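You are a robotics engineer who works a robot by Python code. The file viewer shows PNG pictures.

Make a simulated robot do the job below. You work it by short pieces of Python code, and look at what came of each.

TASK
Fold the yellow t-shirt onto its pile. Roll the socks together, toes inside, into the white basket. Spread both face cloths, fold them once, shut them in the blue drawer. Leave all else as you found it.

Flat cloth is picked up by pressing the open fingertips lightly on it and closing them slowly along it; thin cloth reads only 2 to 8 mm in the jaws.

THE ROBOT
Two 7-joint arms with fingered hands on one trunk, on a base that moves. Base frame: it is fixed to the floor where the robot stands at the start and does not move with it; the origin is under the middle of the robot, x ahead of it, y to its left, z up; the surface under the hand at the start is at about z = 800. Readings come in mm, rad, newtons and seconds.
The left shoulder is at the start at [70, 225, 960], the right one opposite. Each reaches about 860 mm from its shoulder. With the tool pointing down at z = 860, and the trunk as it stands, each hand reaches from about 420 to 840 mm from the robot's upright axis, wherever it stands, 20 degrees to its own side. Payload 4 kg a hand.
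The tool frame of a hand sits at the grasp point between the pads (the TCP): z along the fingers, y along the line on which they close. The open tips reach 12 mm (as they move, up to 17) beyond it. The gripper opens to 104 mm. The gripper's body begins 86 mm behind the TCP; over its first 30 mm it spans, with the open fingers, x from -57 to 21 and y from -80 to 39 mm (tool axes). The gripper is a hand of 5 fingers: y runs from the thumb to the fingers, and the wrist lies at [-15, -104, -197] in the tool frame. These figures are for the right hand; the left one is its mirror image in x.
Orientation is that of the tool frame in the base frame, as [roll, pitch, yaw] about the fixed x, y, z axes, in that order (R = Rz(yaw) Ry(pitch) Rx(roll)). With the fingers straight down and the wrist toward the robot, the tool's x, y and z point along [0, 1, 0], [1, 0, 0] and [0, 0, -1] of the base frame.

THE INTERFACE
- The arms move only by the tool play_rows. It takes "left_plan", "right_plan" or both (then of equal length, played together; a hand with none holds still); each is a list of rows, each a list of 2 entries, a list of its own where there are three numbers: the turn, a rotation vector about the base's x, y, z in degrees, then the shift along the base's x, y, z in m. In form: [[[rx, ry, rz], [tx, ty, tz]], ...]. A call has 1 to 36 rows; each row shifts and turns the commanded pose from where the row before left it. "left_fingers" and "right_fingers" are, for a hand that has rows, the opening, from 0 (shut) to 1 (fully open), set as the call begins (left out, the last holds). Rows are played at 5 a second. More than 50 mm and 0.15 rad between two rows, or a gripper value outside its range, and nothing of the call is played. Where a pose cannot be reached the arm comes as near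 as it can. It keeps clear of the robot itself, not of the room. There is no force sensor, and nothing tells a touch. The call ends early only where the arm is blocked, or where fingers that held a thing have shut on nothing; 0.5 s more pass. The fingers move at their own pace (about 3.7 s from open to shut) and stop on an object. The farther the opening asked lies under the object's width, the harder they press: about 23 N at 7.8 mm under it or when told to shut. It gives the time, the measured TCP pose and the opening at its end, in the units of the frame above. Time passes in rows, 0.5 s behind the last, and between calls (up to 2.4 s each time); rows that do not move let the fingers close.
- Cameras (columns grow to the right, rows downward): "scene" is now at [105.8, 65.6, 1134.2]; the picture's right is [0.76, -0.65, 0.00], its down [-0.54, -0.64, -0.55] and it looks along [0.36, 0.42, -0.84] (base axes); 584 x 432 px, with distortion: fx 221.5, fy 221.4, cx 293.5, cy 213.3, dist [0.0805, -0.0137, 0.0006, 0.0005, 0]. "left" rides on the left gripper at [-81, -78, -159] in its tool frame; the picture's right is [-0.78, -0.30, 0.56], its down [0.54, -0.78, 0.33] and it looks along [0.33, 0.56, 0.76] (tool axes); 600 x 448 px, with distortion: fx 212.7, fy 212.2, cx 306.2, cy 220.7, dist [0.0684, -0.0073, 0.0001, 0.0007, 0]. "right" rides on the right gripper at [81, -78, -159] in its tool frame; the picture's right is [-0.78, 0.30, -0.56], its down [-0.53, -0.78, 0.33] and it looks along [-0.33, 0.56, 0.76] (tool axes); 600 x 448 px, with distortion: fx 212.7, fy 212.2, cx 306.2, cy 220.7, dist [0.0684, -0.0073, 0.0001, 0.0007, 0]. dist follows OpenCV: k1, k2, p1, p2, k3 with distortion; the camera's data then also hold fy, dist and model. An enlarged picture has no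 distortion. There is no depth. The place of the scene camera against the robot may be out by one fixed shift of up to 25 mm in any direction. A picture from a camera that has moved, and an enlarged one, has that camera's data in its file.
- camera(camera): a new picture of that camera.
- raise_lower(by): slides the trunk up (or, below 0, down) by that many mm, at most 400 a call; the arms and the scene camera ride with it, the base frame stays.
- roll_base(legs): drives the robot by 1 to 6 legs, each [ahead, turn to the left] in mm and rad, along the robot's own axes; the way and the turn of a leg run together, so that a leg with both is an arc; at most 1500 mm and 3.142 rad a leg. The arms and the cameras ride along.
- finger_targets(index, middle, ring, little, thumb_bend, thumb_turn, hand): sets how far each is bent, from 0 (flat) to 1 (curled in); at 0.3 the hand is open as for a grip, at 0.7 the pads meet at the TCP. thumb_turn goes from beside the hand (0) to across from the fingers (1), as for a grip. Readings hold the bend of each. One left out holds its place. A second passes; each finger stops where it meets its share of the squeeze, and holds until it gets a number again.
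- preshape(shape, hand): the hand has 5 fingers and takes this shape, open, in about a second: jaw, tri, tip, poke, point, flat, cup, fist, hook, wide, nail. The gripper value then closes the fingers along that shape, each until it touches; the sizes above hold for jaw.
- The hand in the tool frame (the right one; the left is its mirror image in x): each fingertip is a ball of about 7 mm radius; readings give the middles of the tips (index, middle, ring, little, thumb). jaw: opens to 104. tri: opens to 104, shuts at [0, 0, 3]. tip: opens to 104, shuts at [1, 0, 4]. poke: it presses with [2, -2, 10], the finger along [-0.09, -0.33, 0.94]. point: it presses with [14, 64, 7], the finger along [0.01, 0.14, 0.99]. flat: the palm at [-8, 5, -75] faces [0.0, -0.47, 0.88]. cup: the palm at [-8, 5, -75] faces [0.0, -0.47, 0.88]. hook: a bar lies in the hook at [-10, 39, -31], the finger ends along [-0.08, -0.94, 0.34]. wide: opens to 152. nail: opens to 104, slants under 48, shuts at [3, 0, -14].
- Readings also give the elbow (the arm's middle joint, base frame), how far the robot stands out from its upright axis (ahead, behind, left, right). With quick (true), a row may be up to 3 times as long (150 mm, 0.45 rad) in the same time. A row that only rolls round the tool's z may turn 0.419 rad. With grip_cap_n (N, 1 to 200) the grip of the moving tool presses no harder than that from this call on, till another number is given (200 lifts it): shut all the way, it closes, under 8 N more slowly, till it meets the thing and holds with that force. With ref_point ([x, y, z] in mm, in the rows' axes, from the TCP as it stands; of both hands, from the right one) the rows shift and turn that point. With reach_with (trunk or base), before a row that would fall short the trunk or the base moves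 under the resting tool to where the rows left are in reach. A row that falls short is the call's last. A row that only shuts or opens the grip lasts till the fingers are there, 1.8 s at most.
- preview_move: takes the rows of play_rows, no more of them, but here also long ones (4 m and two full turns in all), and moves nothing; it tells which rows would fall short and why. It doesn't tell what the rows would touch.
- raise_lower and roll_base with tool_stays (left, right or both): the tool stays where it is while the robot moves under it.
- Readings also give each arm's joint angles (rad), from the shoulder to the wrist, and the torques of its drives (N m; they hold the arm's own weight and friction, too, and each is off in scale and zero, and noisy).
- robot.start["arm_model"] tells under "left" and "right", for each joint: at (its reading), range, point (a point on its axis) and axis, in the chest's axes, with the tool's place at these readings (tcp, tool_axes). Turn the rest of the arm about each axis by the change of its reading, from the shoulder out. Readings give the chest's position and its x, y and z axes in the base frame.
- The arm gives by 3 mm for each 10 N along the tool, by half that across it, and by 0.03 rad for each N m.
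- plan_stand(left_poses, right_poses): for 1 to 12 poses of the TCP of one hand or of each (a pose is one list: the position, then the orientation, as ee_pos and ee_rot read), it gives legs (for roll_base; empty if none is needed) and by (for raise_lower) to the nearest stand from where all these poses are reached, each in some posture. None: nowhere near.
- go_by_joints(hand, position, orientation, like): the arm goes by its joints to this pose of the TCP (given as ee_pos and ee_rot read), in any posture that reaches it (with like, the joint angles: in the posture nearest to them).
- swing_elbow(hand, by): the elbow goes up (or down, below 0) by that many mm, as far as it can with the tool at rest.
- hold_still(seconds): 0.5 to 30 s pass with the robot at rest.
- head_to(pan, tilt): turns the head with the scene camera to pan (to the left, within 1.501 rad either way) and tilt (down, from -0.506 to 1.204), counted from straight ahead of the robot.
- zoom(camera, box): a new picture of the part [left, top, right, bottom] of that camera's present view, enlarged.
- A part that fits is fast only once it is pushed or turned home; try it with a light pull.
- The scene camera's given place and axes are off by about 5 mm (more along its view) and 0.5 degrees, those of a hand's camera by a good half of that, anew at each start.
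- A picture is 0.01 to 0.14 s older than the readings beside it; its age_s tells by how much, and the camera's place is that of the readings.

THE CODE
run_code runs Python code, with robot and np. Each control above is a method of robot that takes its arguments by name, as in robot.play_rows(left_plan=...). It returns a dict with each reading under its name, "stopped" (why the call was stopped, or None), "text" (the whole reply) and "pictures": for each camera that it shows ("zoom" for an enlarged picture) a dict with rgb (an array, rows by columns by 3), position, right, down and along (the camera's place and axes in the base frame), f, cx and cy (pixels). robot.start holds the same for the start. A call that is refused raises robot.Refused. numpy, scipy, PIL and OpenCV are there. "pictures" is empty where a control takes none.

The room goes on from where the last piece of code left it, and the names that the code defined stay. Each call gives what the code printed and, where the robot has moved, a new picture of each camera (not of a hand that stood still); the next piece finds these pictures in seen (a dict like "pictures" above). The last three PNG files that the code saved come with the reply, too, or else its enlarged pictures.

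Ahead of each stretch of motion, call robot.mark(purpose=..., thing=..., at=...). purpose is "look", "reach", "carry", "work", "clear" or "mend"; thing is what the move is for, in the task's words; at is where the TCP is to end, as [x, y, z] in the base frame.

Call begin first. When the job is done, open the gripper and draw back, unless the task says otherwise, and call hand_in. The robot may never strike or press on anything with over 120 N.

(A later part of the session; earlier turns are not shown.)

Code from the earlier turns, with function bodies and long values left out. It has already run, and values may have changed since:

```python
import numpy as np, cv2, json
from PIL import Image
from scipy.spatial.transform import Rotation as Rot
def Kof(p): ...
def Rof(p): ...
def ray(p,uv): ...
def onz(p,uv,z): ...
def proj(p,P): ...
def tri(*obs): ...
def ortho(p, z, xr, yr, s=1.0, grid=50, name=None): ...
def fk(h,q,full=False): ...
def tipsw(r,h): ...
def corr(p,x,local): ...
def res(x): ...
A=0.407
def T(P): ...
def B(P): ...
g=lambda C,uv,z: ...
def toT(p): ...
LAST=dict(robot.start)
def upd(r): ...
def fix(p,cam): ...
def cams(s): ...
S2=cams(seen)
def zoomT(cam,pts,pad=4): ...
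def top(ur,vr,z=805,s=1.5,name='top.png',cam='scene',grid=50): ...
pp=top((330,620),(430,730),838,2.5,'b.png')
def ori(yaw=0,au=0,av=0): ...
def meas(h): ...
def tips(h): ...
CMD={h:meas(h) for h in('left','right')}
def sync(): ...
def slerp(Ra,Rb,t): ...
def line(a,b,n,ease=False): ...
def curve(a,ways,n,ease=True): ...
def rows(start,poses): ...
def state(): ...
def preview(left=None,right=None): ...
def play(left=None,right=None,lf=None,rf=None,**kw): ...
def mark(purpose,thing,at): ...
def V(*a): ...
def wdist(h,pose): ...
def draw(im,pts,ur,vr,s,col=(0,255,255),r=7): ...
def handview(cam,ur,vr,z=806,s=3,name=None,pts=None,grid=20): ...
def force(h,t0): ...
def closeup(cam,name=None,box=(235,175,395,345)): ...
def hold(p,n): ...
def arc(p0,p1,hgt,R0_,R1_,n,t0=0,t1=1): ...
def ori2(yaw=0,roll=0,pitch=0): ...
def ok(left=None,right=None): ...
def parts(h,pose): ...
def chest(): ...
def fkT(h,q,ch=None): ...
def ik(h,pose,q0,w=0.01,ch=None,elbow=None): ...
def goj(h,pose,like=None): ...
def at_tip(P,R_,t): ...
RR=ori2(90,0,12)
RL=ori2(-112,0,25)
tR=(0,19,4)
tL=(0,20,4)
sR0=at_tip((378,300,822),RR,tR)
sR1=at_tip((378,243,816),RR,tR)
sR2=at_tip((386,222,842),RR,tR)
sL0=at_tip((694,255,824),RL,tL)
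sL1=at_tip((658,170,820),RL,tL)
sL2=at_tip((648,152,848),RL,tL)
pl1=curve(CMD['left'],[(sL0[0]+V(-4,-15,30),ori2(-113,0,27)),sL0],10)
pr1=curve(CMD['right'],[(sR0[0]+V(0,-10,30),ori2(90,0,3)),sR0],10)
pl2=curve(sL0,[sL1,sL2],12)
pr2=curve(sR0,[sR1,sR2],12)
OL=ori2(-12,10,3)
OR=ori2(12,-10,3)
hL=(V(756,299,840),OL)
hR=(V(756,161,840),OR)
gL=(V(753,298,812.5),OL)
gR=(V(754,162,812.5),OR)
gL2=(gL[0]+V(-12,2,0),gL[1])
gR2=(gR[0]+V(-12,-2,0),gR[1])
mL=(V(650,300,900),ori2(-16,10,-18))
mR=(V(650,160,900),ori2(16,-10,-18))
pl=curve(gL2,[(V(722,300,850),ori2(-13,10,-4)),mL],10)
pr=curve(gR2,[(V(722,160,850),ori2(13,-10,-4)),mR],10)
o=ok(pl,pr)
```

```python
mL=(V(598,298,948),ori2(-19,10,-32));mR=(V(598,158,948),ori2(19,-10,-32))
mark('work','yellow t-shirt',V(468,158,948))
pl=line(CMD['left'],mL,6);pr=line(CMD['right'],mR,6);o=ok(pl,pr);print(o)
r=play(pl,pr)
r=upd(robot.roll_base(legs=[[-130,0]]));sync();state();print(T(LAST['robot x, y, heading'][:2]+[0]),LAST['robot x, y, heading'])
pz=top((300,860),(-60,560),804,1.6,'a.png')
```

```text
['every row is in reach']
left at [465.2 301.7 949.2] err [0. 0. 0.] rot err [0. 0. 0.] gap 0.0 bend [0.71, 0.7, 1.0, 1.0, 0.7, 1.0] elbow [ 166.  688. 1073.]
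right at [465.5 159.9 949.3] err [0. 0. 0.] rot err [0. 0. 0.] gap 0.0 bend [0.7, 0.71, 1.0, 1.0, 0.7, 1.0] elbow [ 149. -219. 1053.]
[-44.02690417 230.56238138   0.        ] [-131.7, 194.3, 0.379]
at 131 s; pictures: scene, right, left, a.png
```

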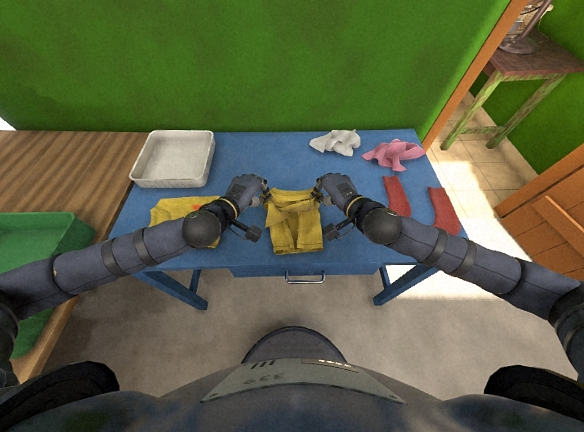

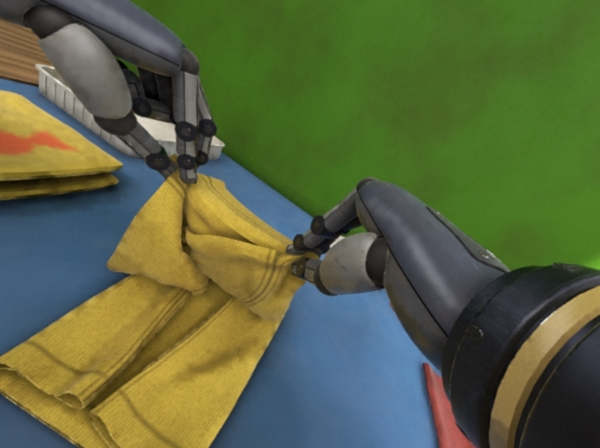

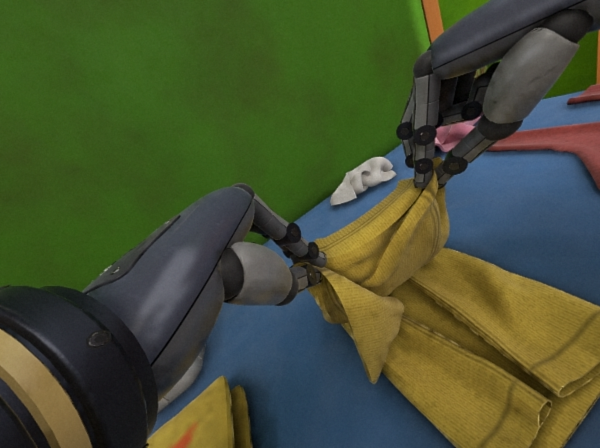

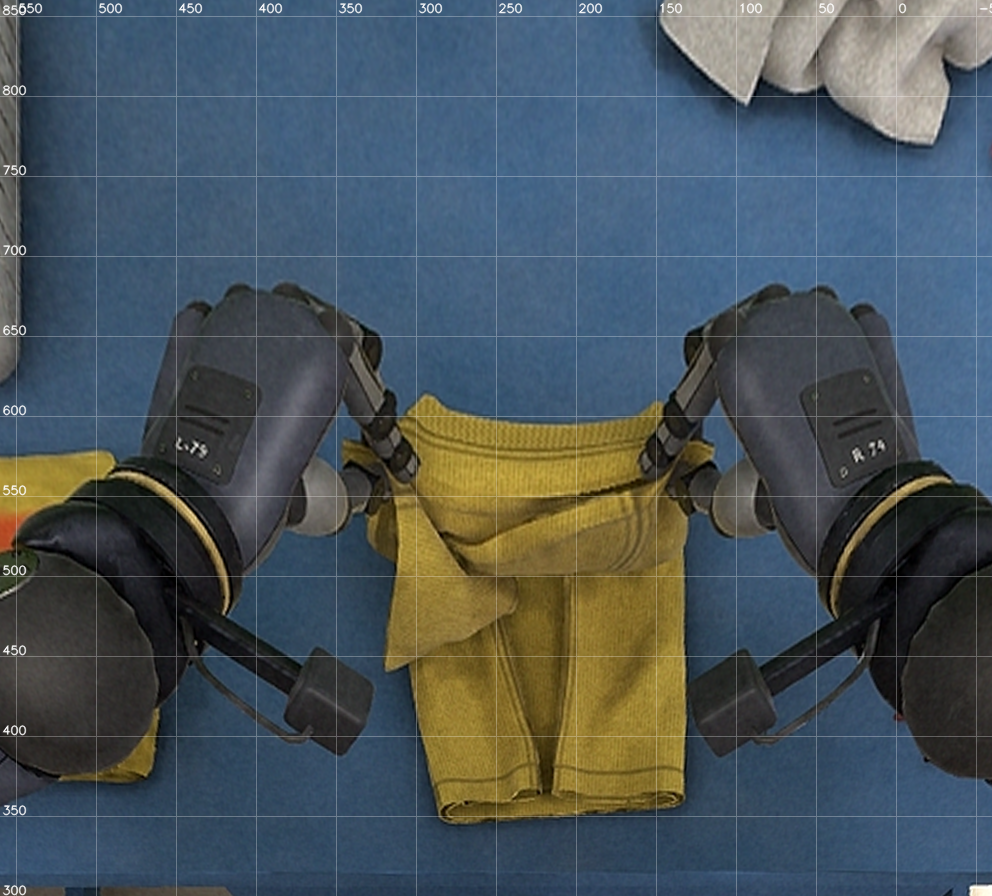

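```python
C=cams(seen)
print(tri((C['right'],(108,266)),(C['left'],(374,383))))
print(tri((C['right'],(207,288)),(C['left'],(403,305))))
closeup('right',box=(60,140,340,350));closeup('left',box=(260,160,540,400));
```

```text
(array([430.8, 316.5, 825.4]), [1.1, 1.1])
(array([483. , 237.5, 814.2]), [5.2, 5.2])
at 131 s; pictures: right.png, left.png
```

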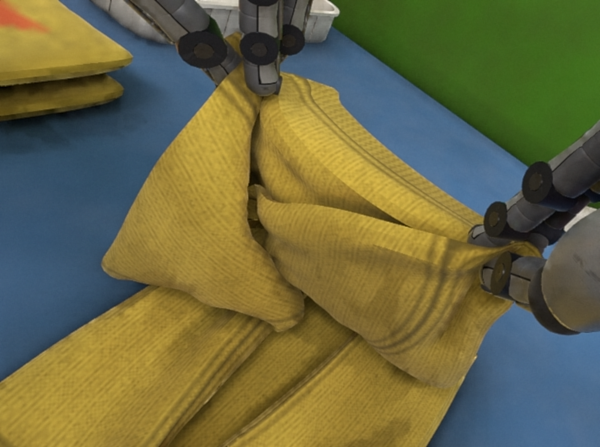

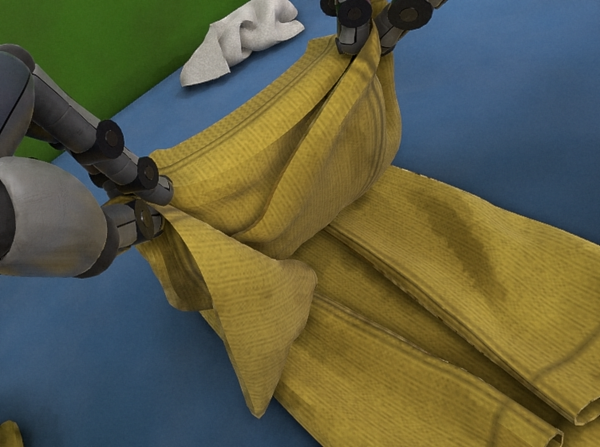

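```python
mL=(V(508,262,936),ori2(-2,30,-36));mR=(V(505,140,936),ori2(19,-14,-32))
mark('work','yellow t-shirt',mR[0])
pl=line(CMD['left'],mL,7,True);pr=line(CMD['right'],mR,7,True);o=ok(pl,pr);print(o)
if o==['every row is in reach']:
    r=play(pl,pr);state()
    pz=top((300,700),(20,480),804,1.8,'a.png')
```

```text
['every row is in reach']
left at [509.3 261.9 935.1] err [ 1.3 -0.1 -0.9] rot err [ 0.   0.  -0.1] gap 0.0 bend [0.71, 0.7, 1.0, 1.0, 0.7, 1.0] elbow [ 150.  632. 1010.]
right at [506.2 139.8 934.9] err [ 1.2 -0.2 -1.1] rot err [-0.3 -0.1 -0.4] gap 0.0 bend [0.7, 0.71, 1.0, 1.0, 0.7, 1.0] elbow [ 157. -224. 1064.]
at 133 s; pictures: scene, right, left, a.png
```

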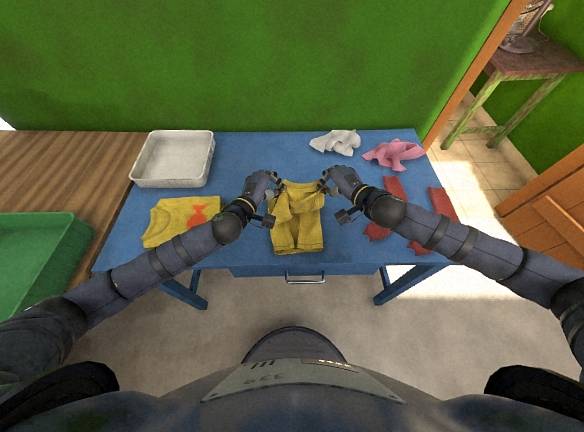

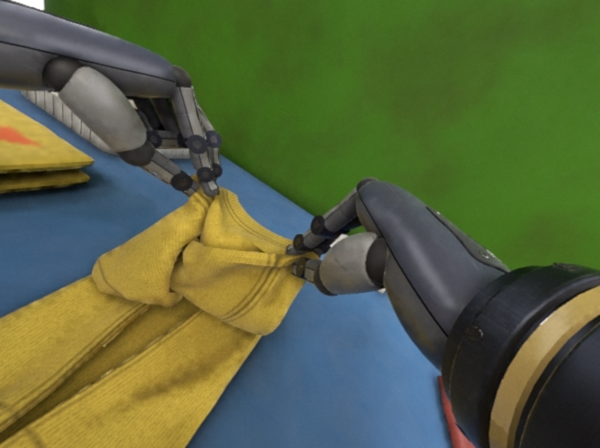

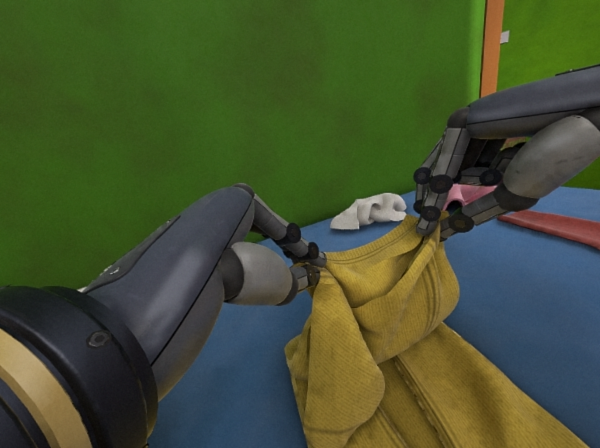

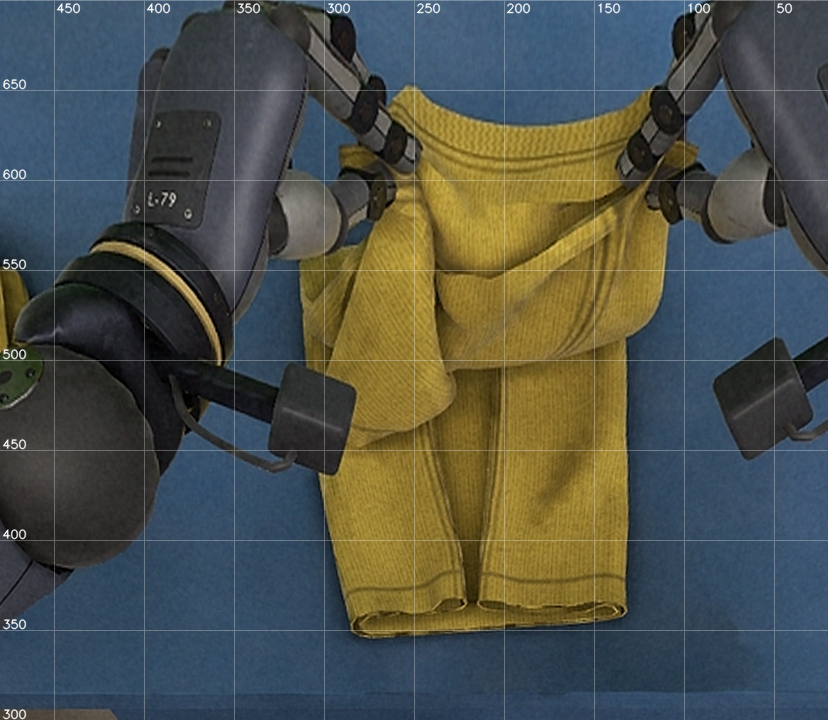

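```python
eL=(V(388,288,862),ori2(-20,10,-46));eR=(V(390,147,862),ori2(20,-10,-46))
pl=curve(CMD['left'],[(V(445,284,915),ori2(-14,18,-42)),eL],12);pr=curve(CMD['right'],[(V(445,143,915),ori2(20,-12,-42)),eR],12)
mark('work','yellow t-shirt',eR[0])
o=ok(pl,pr);print(o,parts('left',eL))
if o==['every row is in reach']:
    r=play(pl,pr);state()
    pz=top((300,700),(20,480),804,1.8,'a.png')
```

```text
['every row is in reach'] {'cam': array([204., 300., 924.]), 'wrist': array([159., 432., 927.])}
left at [389.8 288.  861.4] err [ 1.8  0.  -0.6] rot err [-0.1  0.  -0.1] gap 0.0 bend [0.71, 0.7, 1.0, 1.0, 0.7, 1.0] elbow [ 25. 646. 992.]
right at [391.4 146.6 860.9] err [ 1.4 -0.4 -1.1] rot err [-0.3  0.2 -0.2] gap 0.0 bend [0.7, 0.71, 1.0, 1.0, 0.7, 1.0] elbow [ -48. -135.  967.]
at 136 s; pictures: scene, right, left, a.png
```

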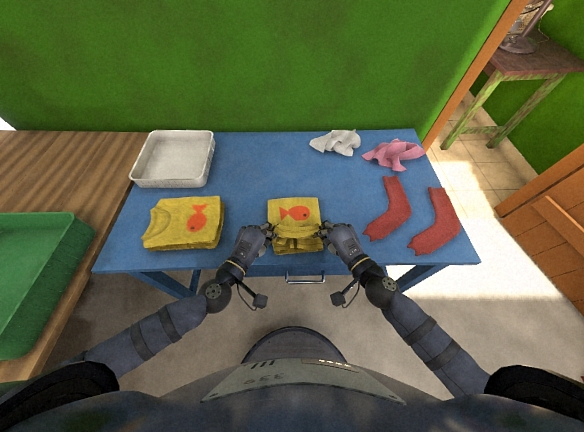

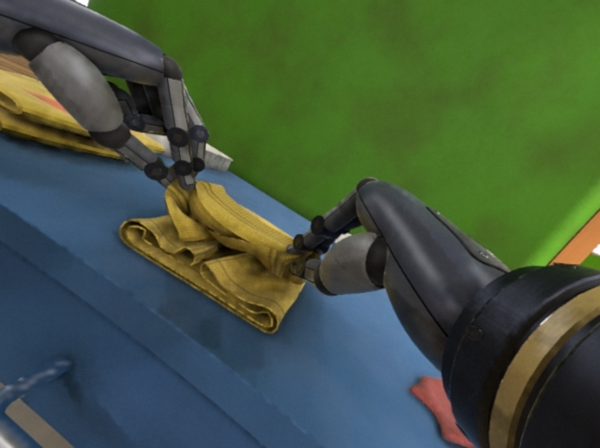

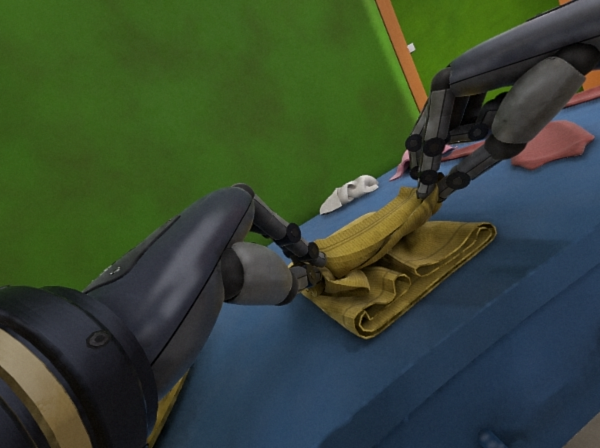

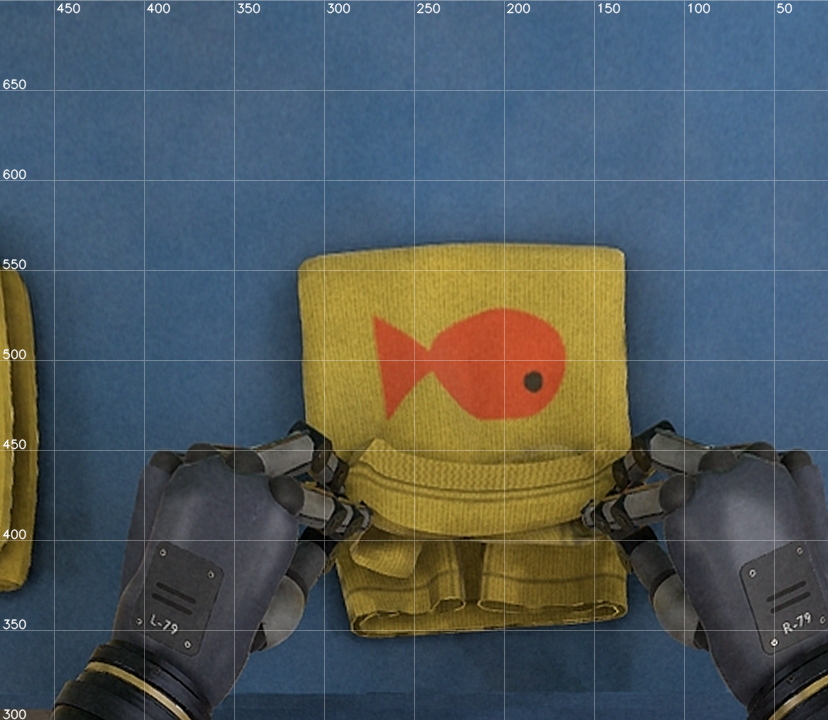

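```python
eL=(V(388,289,843),ori2(-20,10,-50));eR=(V(392,146,843),ori2(20,-10,-50))
xL=(V(365,296,880),ori2(-18,10,-25));xR=(V(368,140,880),ori2(18,-10,-25))
pl1=line(CMD['left'],eL,4);pr1=line(CMD['right'],eR,4)
pl2=curve(eL,[(V(380,291,846),ori2(-20,10,-48)),(V(362,296,860),ori2(-19,10,-40)),xL],9);pr2=curve(eR,[(V(384,144,846),ori2(20,-10,-48)),(V(365,140,860),ori2(19,-10,-40)),xR],9)
o=ok(pl1+pl2,pr1+pr2);print(o,parts('left',eL))
if o==['every row is in reach']:
    r=play(pl1,pr1)
    mark('clear','yellow t-shirt',xR[0])
    r=play(hold(eL,2)+pl2,hold(eR,2)+pr2,lf=.26,rf=.26);state()
    pz=top((280,640),(60,400),820,2.2,'a.png')
```

```text
['every row is in reach'] {'cam': array([200., 302., 893.]), 'wrist': array([156., 434., 889.])}
left at [366.9 296.1 878.9] err [ 1.9  0.1 -1.1] rot err [ 0.2  0.1 -0. ] gap 26.6 bend [0.59, 0.6, 0.95, 0.96, 0.6, 1.0] elbow [  80.  676. 1022.]
right at [369.5 139.7 878.9] err [ 1.5 -0.3 -1.1] rot err [-0.1  0.2 -0. ] gap 28.3 bend [0.6, 0.6, 0.95, 0.96, 0.59, 1.0] elbow [  64. -230. 1030.]
at 140 s; pictures: scene, right, left, a.png
```

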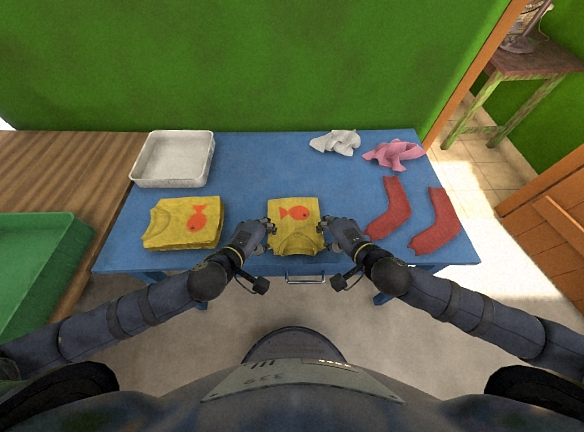

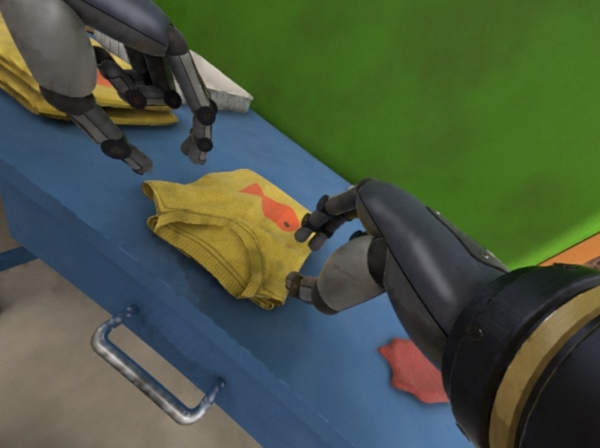

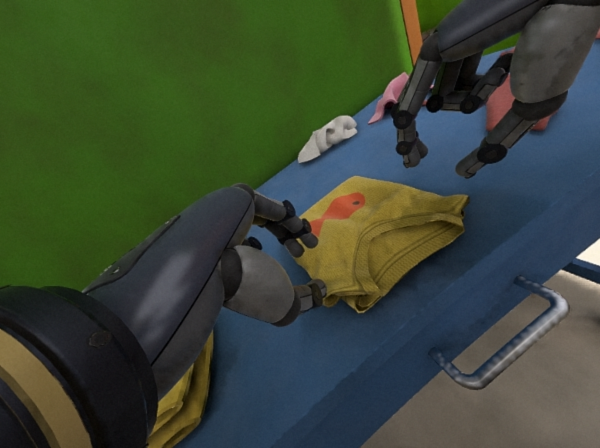

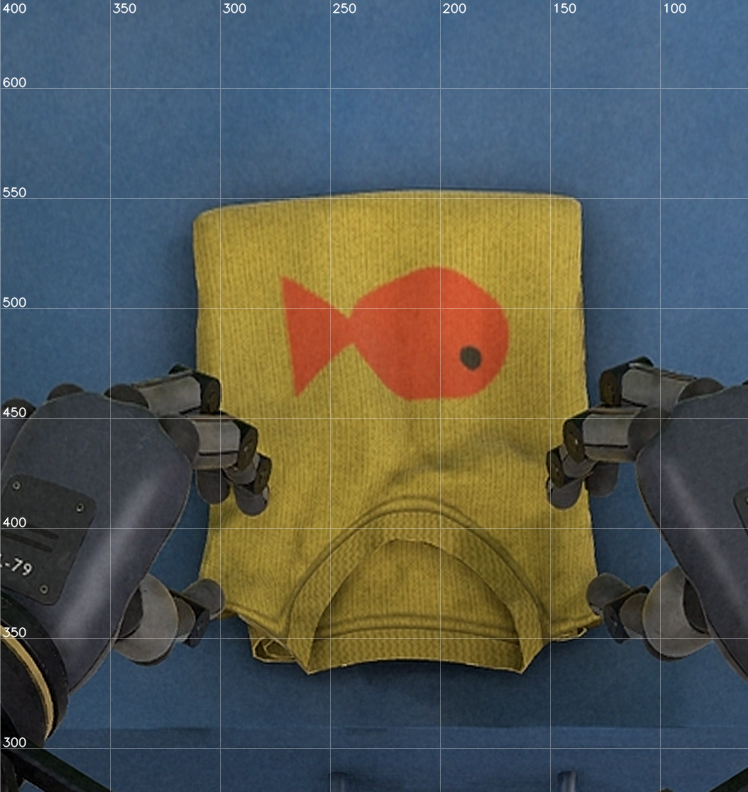

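```python
def zoomcam(cam,box):
    return fix(robot.zoom(camera=cam,box=list(box))['pictures']['zoom'],cam)
def eye(p,guess,rad=14):
    uv=proj(p,guess)[0];im=p['rgb'].astype(float);x,y=int(uv[0]),int(uv[1])
    w=im[y-rad:y+rad+1,x-rad:x+rad+1,0];w=cv2.GaussianBlur(w,(0,0),1.0)
    m=w<(w.min()+0.35*(np.median(w)-w.min()));ys,xs=np.nonzero(m)
    return (x-rad+xs.mean(),y-rad+ys.mean())
pS=zoomT('scene',[V(330,120,800),V(570,330,840),V(330,330,840),V(570,120,800)]);pR=zoomcam('right',(130,150,330,320));pL=zoomcam('left',(280,160,480,320))
for n,p in(('a',pS),('b',pR),('c',pL)):Image.fromarray(p['rgb']).save(n+'.png')
g=V(478,186,822)
print('pack eye',tri((pS,eye(pS,g,22)),(pR,eye(pR,g,22)),(pL,eye(pL,g,22))))
g=V(427,537,838)
print('pile eye',tri((pp,eye(pp,g,20)),(S2['right'],eye(S2['right'],g,10)),(S2['left'],eye(S2['left'],g,8))))
```

```text
pack eye (array([477.6, 186.7, 821.3]), [1.1, 1.2, 1.2])
pile eye (array([428.2, 537.8, 838.1]), [1.3, 0.9, 1.2])
at 140 s; pictures: a.png, b.png, c.png
```

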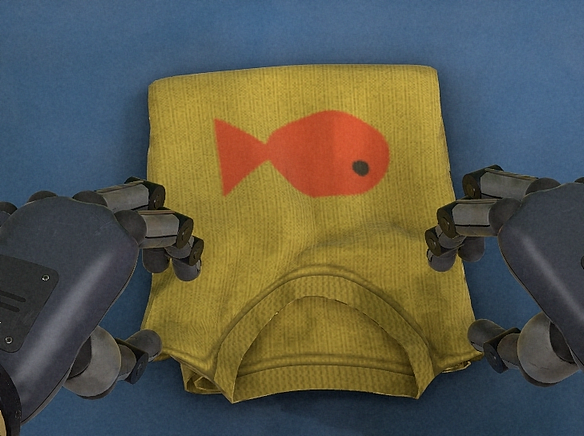

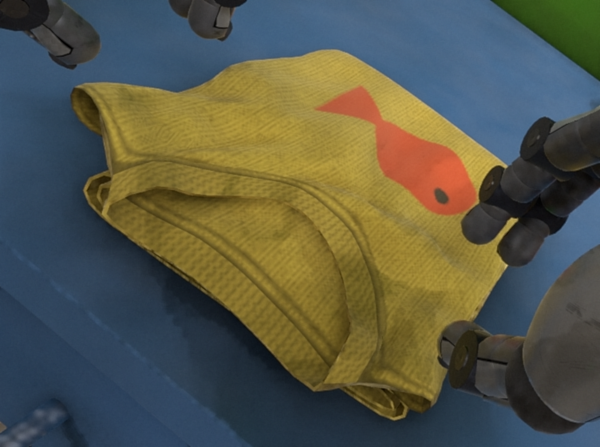

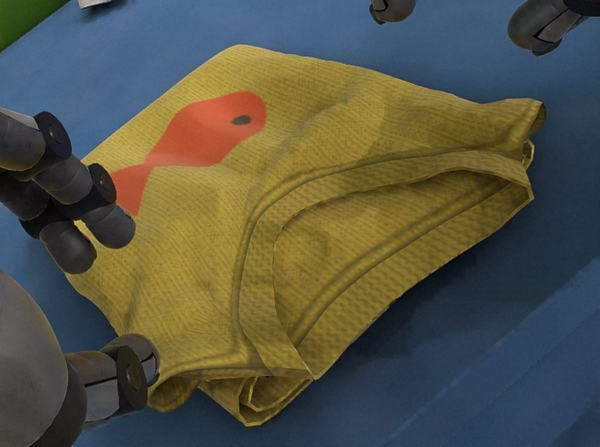

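```python
def chest_at(u,v,hd,z=1260): return V(u,v,z),Rot.from_euler('z',hd,degrees=True).as_matrix()
def chain(h,poses,ch,q=None):
    q=np.array(LAST[h+'_joint angles'] if q is None else q)
    for p in poses:
        q,e=ik(h,p,q,ch=ch);print(h[0],p[0].round(),q.round(2),round(e,2),'elbow',fkT(h,q,ch)[2][3].round())
    return q
ch=chest_at(80,260,27)
chain('left',[(V(520,290,875),ori(10)),(V(535,287,815),ori2(18,0,8)),(V(535,287,1060),ori(18)),(V(530,480,1060),ori(-30)),(V(525,660,1030),ori(-72)),(V(525,493,853),ori(-72))],ch)
chain('right',[(V(520,150,875),ori(90)),(V(520,150,875),ori(130)),(V(535,162,815),ori2(162,0,-8)),(V(535,162,1060),ori(162)),(V(440,390,1060),ori(114)),(V(400,660,1030),ori(72)),(V(400,493,853),ori(72))],ch);
```

```text
l [520. 290. 875.] [ 0.46 -0.16 -1.16  1.64 -0.14 -1.56  0.89] 0.0 elbow [208. 497. 975.]
l [535. 287. 815.] [ 0.46 -0.26 -1.11  1.35 -0.12 -1.49  0.98] 0.0 elbow [217. 469. 982.]
l [ 535.  287. 1060.] [ 1.03 -0.27 -1.18  1.71  0.32 -2.    1.22] 0.0 elbow [ 331.  521. 1105.]
l [ 530.  480. 1060.] [ 0.92  0.3  -0.76  1.88  0.94 -1.58  0.1 ] 0.0 elbow [ 236.  686. 1077.]
l [ 525.  660. 1030.] [ 1.    0.41 -0.54  1.26  1.4  -1.8  -1.14] 0.0 elbow [ 223.  722. 1109.]
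l [525. 493. 853.] [ 0.66  0.22 -0.74  1.36  1.15 -1.43 -1.07] 0.0 elbow [ 202.  642. 1013.]
r [520. 150. 875.] [ 0.17  1.51 -0.82  2.12  1.65 -0.52 -0.78] 0.0 elbow [ 411. -193. 1228.]
r [520. 150. 875.] [ 0.36  1.29 -0.79  1.92  1.84 -1.14 -1.48] 0.0 elbow [ 432. -165. 1166.]
r [535. 162. 815.] [ 0.56  0.95 -0.94  1.49  1.78 -1.6  -2.02] 0.0 elbow [ 469.  -85. 1093.]
r [ 535.  162. 1060.] [ 0.91  1.16 -0.77  1.93  2.07 -1.86 -1.53] 0.0 elbow [ 489. -118. 1183.]
r [ 440.  390. 1060.] [ 0.91  0.62 -0.82  2.2   1.42 -1.48 -0.19] 0.0 elbow [ 529.   34. 1102.]
r [ 400.  660. 1030.] [ 1.05 -0.16 -1.14  1.55  0.6  -1.48  0.6 ] 0.0 elbow [ 465.  283. 1105.]
r [400. 493. 853.] [ 0.65  0.36 -1.31  1.96  0.34 -1.22  0.66] 0.0 elbow [ 462.   91. 1011.]
at 140 s; pictures: none, as the robot has not moved
```

```python
hL=(V(530,292,872),ori(10));hR=(V(525,150,872),ori(100))
pl=curve(CMD['left'],[(V(440,300,890),ori2(-8,6,-10)),hL],16);pr=curve(CMD['right'],[(V(440,130,890),ori2(55,-5,-10)),hR],16)
o=ok(pl,pr);print(o)
if o==['every row is in reach']:
    mark('reach','yellow t-shirt',hR[0])
    r=play(pl,pr,lf=.36,rf=.36)
    r=upd(robot.roll_base(legs=[[128,0.50]],tool_stays='both'));print(T(LAST['robot x, y, heading'][:2]+[0]),np.degrees(LAST['robot x, y, heading'][2]-A));state();sync()
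    print(LAST['left_joint angles'],LAST['right_joint angles'])
```

```text
['every row is in reach']
[ 78.26440121 251.78634495   0.        ] 26.699833253096365
left at [533.7 286.  871.2] err [ 3.7 -6.  -0.8] rot err [ 0.1 -0.1 -0.4] gap 35.9 bend [0.55, 0.56, 0.95, 0.96, 0.57, 1.0] elbow [ 243.  524. 1002.]
right at [526.4 144.  870.7] err [ 1.4 -6.  -1.3] rot err [-0.1 -0.1 -0.5] gap 37.6 bend [0.56, 0.56, 0.95, 0.96, 0.55, 1.0] elbow [ 427. -185. 1233.]
[0.637, -0.127, -1.293, 1.578, 0.024, -1.534, 1.052] [1.065, 1.478, -1.7, 2.03, 1.88, -0.592, -1.096]
at 149 s; pictures: scene, right, left
```

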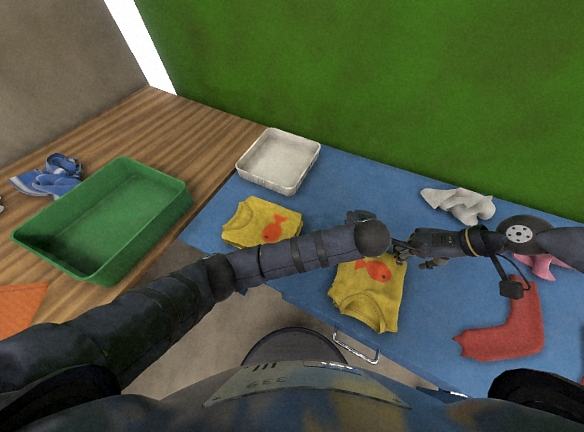

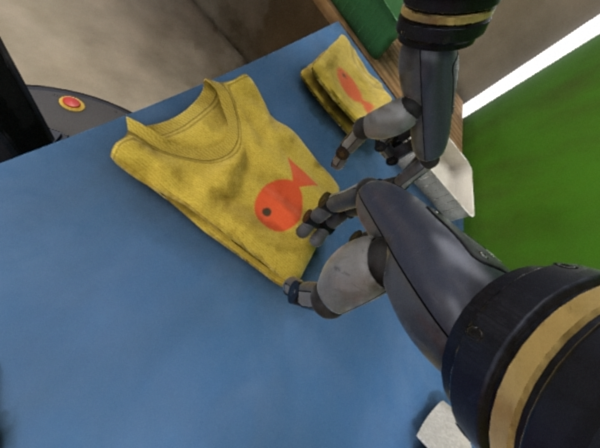

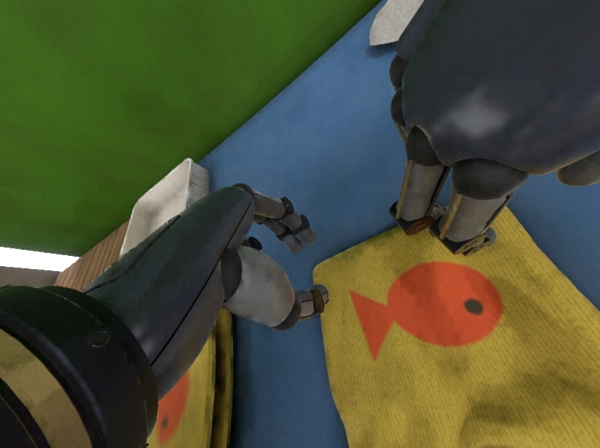

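```python
OL=ori2(8,6,8);OR=ori2(168,0,-8)
hL=(V(530,286,842),OL);hR=(V(535,163,842),OR)
pl=line(CMD['left'],hL,11,True);pr=line(CMD['right'],hR,11,True)
o=ok(pl,pr);print(o)
if o==['every row is in reach']:
    r=play(pl,pr);state()
    handview('right',(460,620),(90,250),z=815);handview('left',(460,620),(210,370),z=815)
```

```text
['every row is in reach']
left at [529.7 286.1 841.5] err [-0.3  0.1 -0.5] rot err [ 0.2  0.2 -0. ] gap 35.9 bend [0.55, 0.56, 0.95, 0.96, 0.57, 1.0] elbow [ 281.  571. 1048.]
right at [534.3 163.3 841.8] err [-0.7  0.3 -0.2] rot err [-0.1  0.1 -0.1] gap 37.6 bend [0.56, 0.56, 0.95, 0.96, 0.55, 1.0] elbow [ 515.  -76. 1173.]
at 152 s; pictures: scene, right, left, right.png, left.png
```

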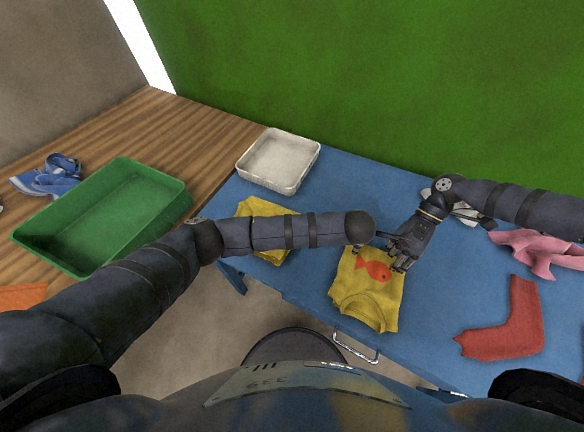

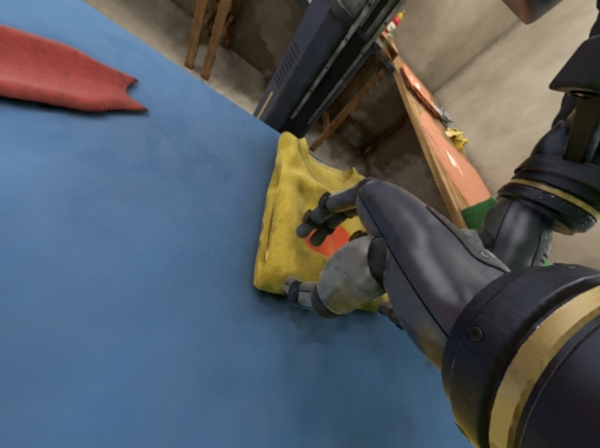

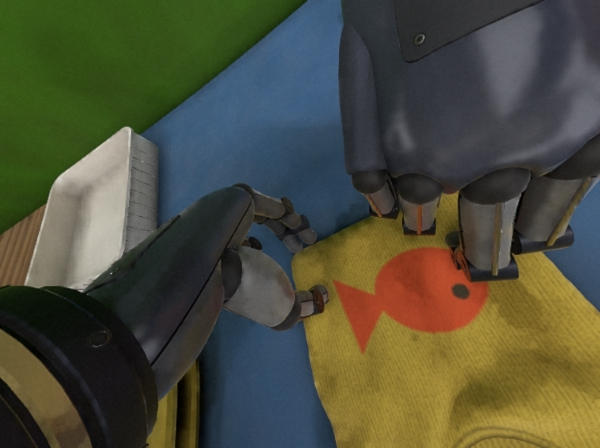

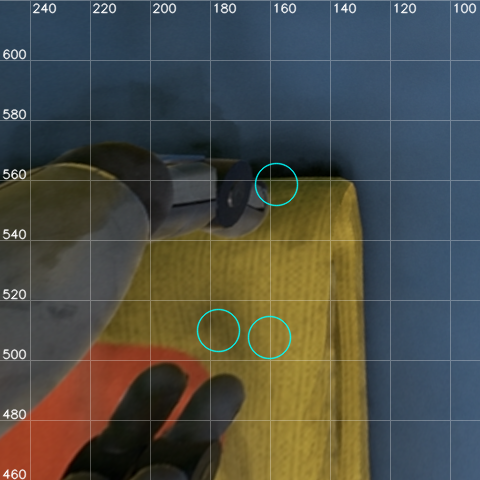

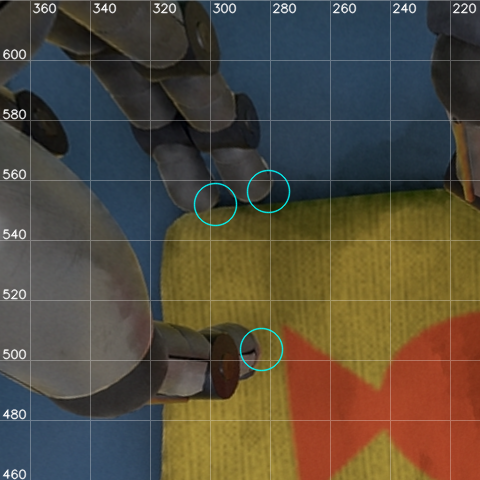

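```python
gL=(V(537,287,813),OL);gR=(V(541,162,813),OR)
mark('reach','yellow t-shirt',gR[0])
r=play(curve(CMD['left'],[(gL[0]+V(0,0,14),OL),gL],5),curve(CMD['right'],[(gR[0]+V(0,0,14),OR),gR],5));state()
print(tips('left').round(1)[[0,1,4]],tips('right').round(1)[[0,1,4]])
gL2=(gL[0]+V(-13,-2,1),ori2(8,6,3));gR2=(gR[0]+V(-13,2,1),ori2(168,0,-3))
mark('carry','yellow t-shirt',V(500,165,900))
r=play(line(gL,gL2,6)+hold(gL2,3),line(gR,gR2,6)+hold(gR2,3),lf=0,rf=0);state()
print(tips('left').round(1)[[0,1,4]],tips('right').round(1)[[0,1,4]])
uL=(V(512,287,875),ori2(8,6,0));uR=(V(515,163,875),ori2(168,0,0))
r=play(line(gL2,uL,6,True),line(gR2,uR,6,True));state()
closeup('left',box=(230,170,450,390));closeup('right',box=(200,150,420,370));
```

```text
left at [536.7 286.8 815.7] err [-0.3 -0.2  2.7] rot err [ 0.1 -0.1 -0.1] gap 37.8 bend [0.55, 0.56, 0.95, 0.96, 0.55, 1.0] elbow [ 277.  564. 1041.]
right at [540.4 162.4 815.7] err [-0.6  0.4  2.7] rot err [ 0.   0.1 -0.2] gap 38.4 bend [0.56, 0.56, 0.95, 0.96, 0.54, 1.0] elbow [ 517.  -65. 1159.]
[[563.3 281.2 809. ]
 [560.2 299.  809. ]
 [511.  282.6 815.6]] [[512.9 159.4 815.2]
 [516.3 176.5 814.9]
 [564.8 157.2 809.5]]
left at [522.8 284.2 817.5] err [-1.2 -0.8  3.5] rot err [-0.  -0.  -0.1] gap 0.0 bend [0.7, 0.71, 0.98, 0.99, 0.64, 1.0] elbow [ 267.  573. 1035.]
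right at [526.8 165.1 818. ] err [-1.2  1.1  4. ] rot err [ 0.1 -0.1 -0. ] gap 2.2 bend [0.7, 0.69, 0.98, 1.0, 0.69, 1.0] elbow [ 512.  -78. 1167.]
[[525.  273.1 814.5]
 [524.7 291.8 812. ]
 [507.8 282.  815.2]] [[517.5 160.2 814.6]
 [519.8 174.8 815.9]
 [536.  165.1 815.1]]
left at [511.1 286.8 875.1] err [-0.9 -0.2  0.1] rot err [-0.2  0.1 -0. ] gap 0.0 bend [0.7, 0.71, 1.0, 1.0, 0.64, 1.0] elbow [ 273.  589. 1047.]
right at [513.9 162.9 875.5] err [-1.1 -0.1  0.5] rot err [-0.   0.3  0.1] gap 1.9 bend [0.69, 0.7, 1.0, 1.0, 0.69, 1.0] elbow [ 503. -104. 1197.]
at 157 s; pictures: scene, right, left, left.png, right.png
```

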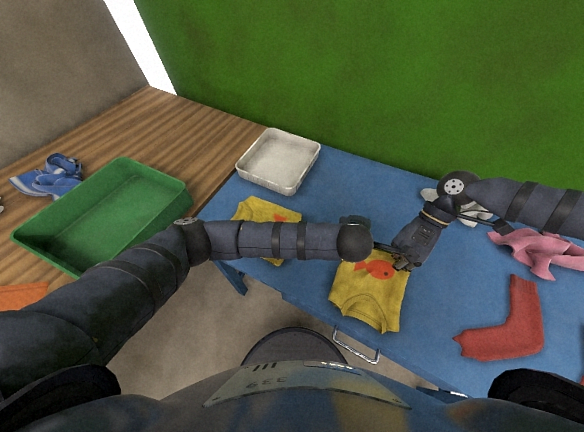

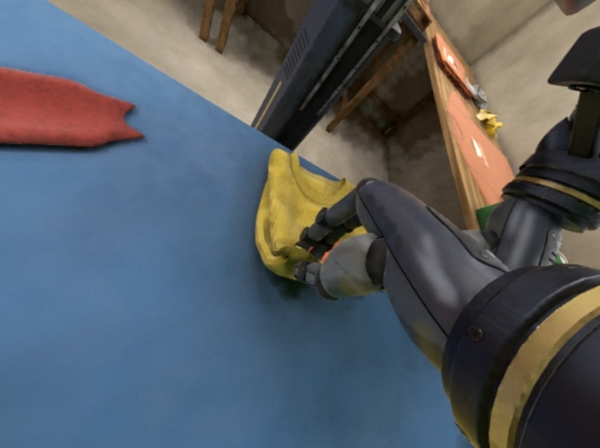

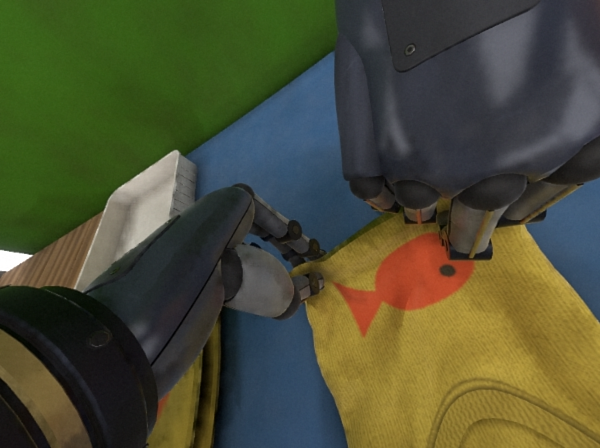

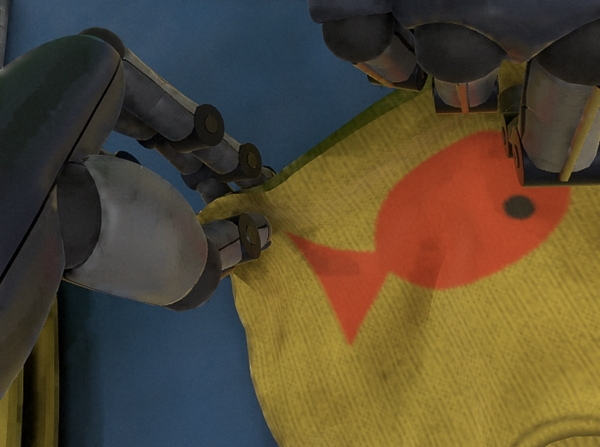

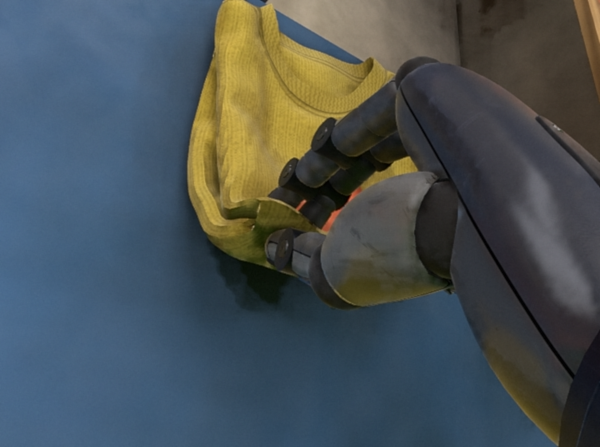

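```python
def Rz(d): return Rot.from_euler('z',d,degrees=True).as_matrix()
def rigid(ways,n,ease=True):
    """ways: list of (midpoint, yaw change, from the present commanded poses)"""
    M=(CMD['left'][0]+CMD['right'][0])/2
    c=curve((M,np.eye(3)),[(V(*w[0]),Rz(w[1]) if np.isscalar(w[1]) else w[1]) for w in ways],n,ease)
    return [[(P+R_@(CMD[h][0]-M),R_@CMD[h][1]) for P,R_ in c] for h in('left','right')]
pl,pr=rigid([((455,228,975),0),((430,270,1072),-10),((445,470,1082),-55),((452,650,1075),-86)],34)
o=ok(pl,pr);print(o);preview(pl,pr)
```

```text
['every row is in reach']
left_plan 34 max step 25.3 4.5
right_plan 34 max step 26.4 4.5
every row is in reach
left fingertips at the last pose, as now bent (base frame): [[203.0, 798.0, 1072.0], [220.0, 808.0, 1070.0], [235.0, 827.0, 1138.0], [244.0, 835.0, 1141.0], [203.0, 817.0, 1072.0]]
right fingertips at the last pose, as now bent (base frame): [[96.0, 751.0, 1071.0], [112.0, 757.0, 1072.0], [128.0, 749.0, 1141.0], [140.0, 750.0, 1145.0], [109.0, 737.0, 1072.0]]
at 157 s; pictures: scene
```

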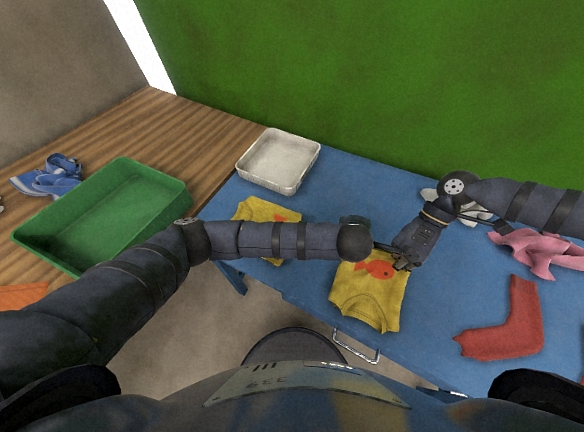

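```python
mark('carry','yellow t-shirt',pr[-1][0])
r=play(pl[:16],pr[:16]);state()
```

```text
left at [ 456.   375.1 1078.1] err [-0.2 -0.5  0.7] rot err [ 0.1 -0.1  0.2] gap 0.0 bend [0.7, 0.71, 1.0, 1.0, 0.65, 1.0] elbow [ 266.  717. 1180.]
right at [ 408.1  260.6 1077.8] err [-0.9 -0.3  0.4] rot err [ 0.1 -0.  -0. ] gap 1.8 bend [0.7, 0.7, 1.0, 1.0, 0.69, 1.0] elbow [ 515.  -98. 1254.]
at 161 s; pictures: scene, right, left
```

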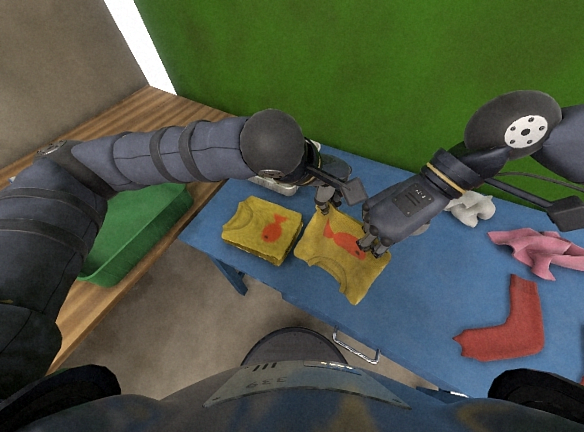

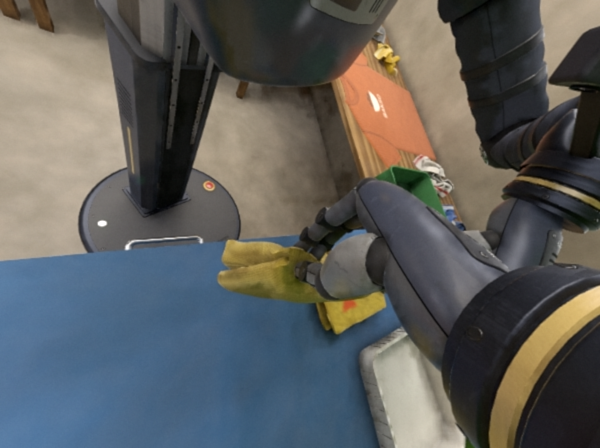

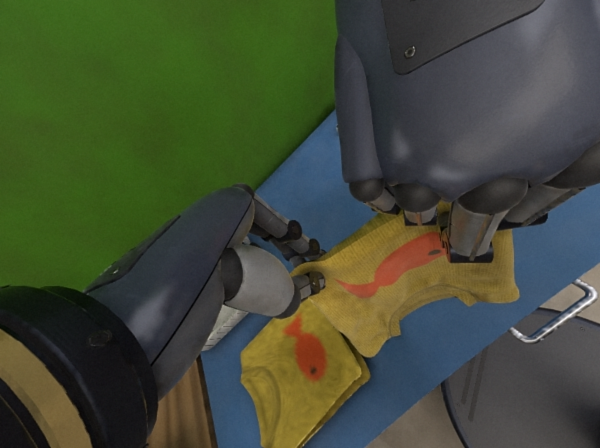

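```python
C=cams(seen)
print('shoulder R',tri((C['scene'],(355,304)),(C['left'],(518,297)),(C['right'],(227,241))))
print('collar tip R',tri((C['scene'],(338,291)),(C['left'],(468,305))))
print('collar tip L',tri((C['scene'],(309,266)),(C['left'],(395,337))))
Ph=ray(C['right'],(219,281))[0];o_=C['right']['position'];print([ (o_+Ph*(z-o_[2])/Ph[2]).round() for z in(860,880,900)])
r=play(pl[16:],pr[16:]);state()
```

```text
shoulder R (array([345.1, 244.5, 910.9]), [3.4, 2.3, 1.5])
collar tip R (array([364.3, 282.6, 874.9]), [0.4, 0.4])
collar tip L (array([384.5, 376. , 891.9]), [5.2, 5.2])
[array([399., 242., 860.]), array([400., 237., 880.]), array([402., 232., 900.])]
left at [ 513.1  654.9 1075.1] err [-0.6 -1.   0.1] rot err [0.  0.2 0.2] gap 0.0 bend [0.7, 0.71, 1.0, 1.0, 0.65, 1.0] elbow [ 224.  758. 1200.]
right at [ 389.4  644.5 1075.1] err [-0.8  0.3  0.1] rot err [-0.   0.1  0.1] gap 1.8 bend [0.7, 0.69, 1.0, 1.0, 0.69, 1.0] elbow [ 523.  258. 1292.]
at 167 s; pictures: scene, right, left
```

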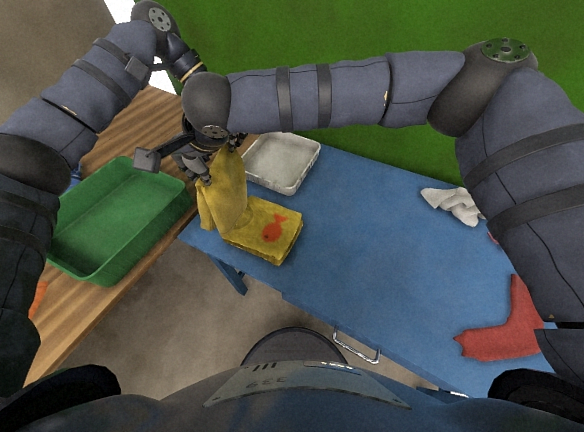

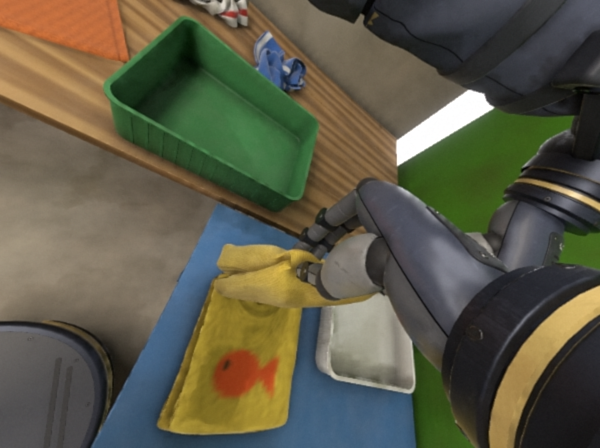

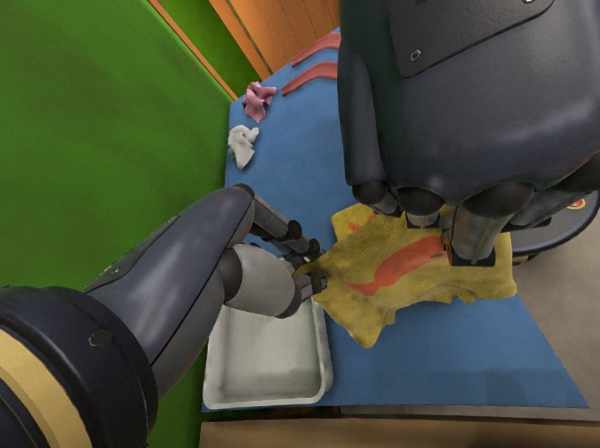

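```python
pl,pr=rigid([((451,676,1054),0),((453,650,1030),0),((456,600,1003),0),((460,548,950),0),((462,517,900),0)],22)
o=ok(pl,pr);print(o)
if o==['every row is in reach']:
    mark('carry','yellow t-shirt',pr[-1][0])
    r=play(pl,pr);state()
    closeup('left',box=(200,140,560,400));closeup('right',box=(130,150,400,400));pz=top((320,620),(420,740),850,2.5,'a.png')
```

```text
['every row is in reach']
left at [523.4 522.  900.5] err [-0.4 -0.9  0.5] rot err [0.  0.3 0.2] gap 0.0 bend [0.7, 0.71, 1.0, 1.0, 0.65, 1.0] elbow [ 237.  710. 1112.]
right at [399.8 510.4 900.2] err [-0.4 -0.8  0.2] rot err [0.1 0.2 0.1] gap 1.8 bend [0.7, 0.69, 1.0, 1.0, 0.69, 1.0] elbow [ 552.  142. 1162.]
at 174 s; pictures: scene, right, left, left.png, right.png, a.png
```

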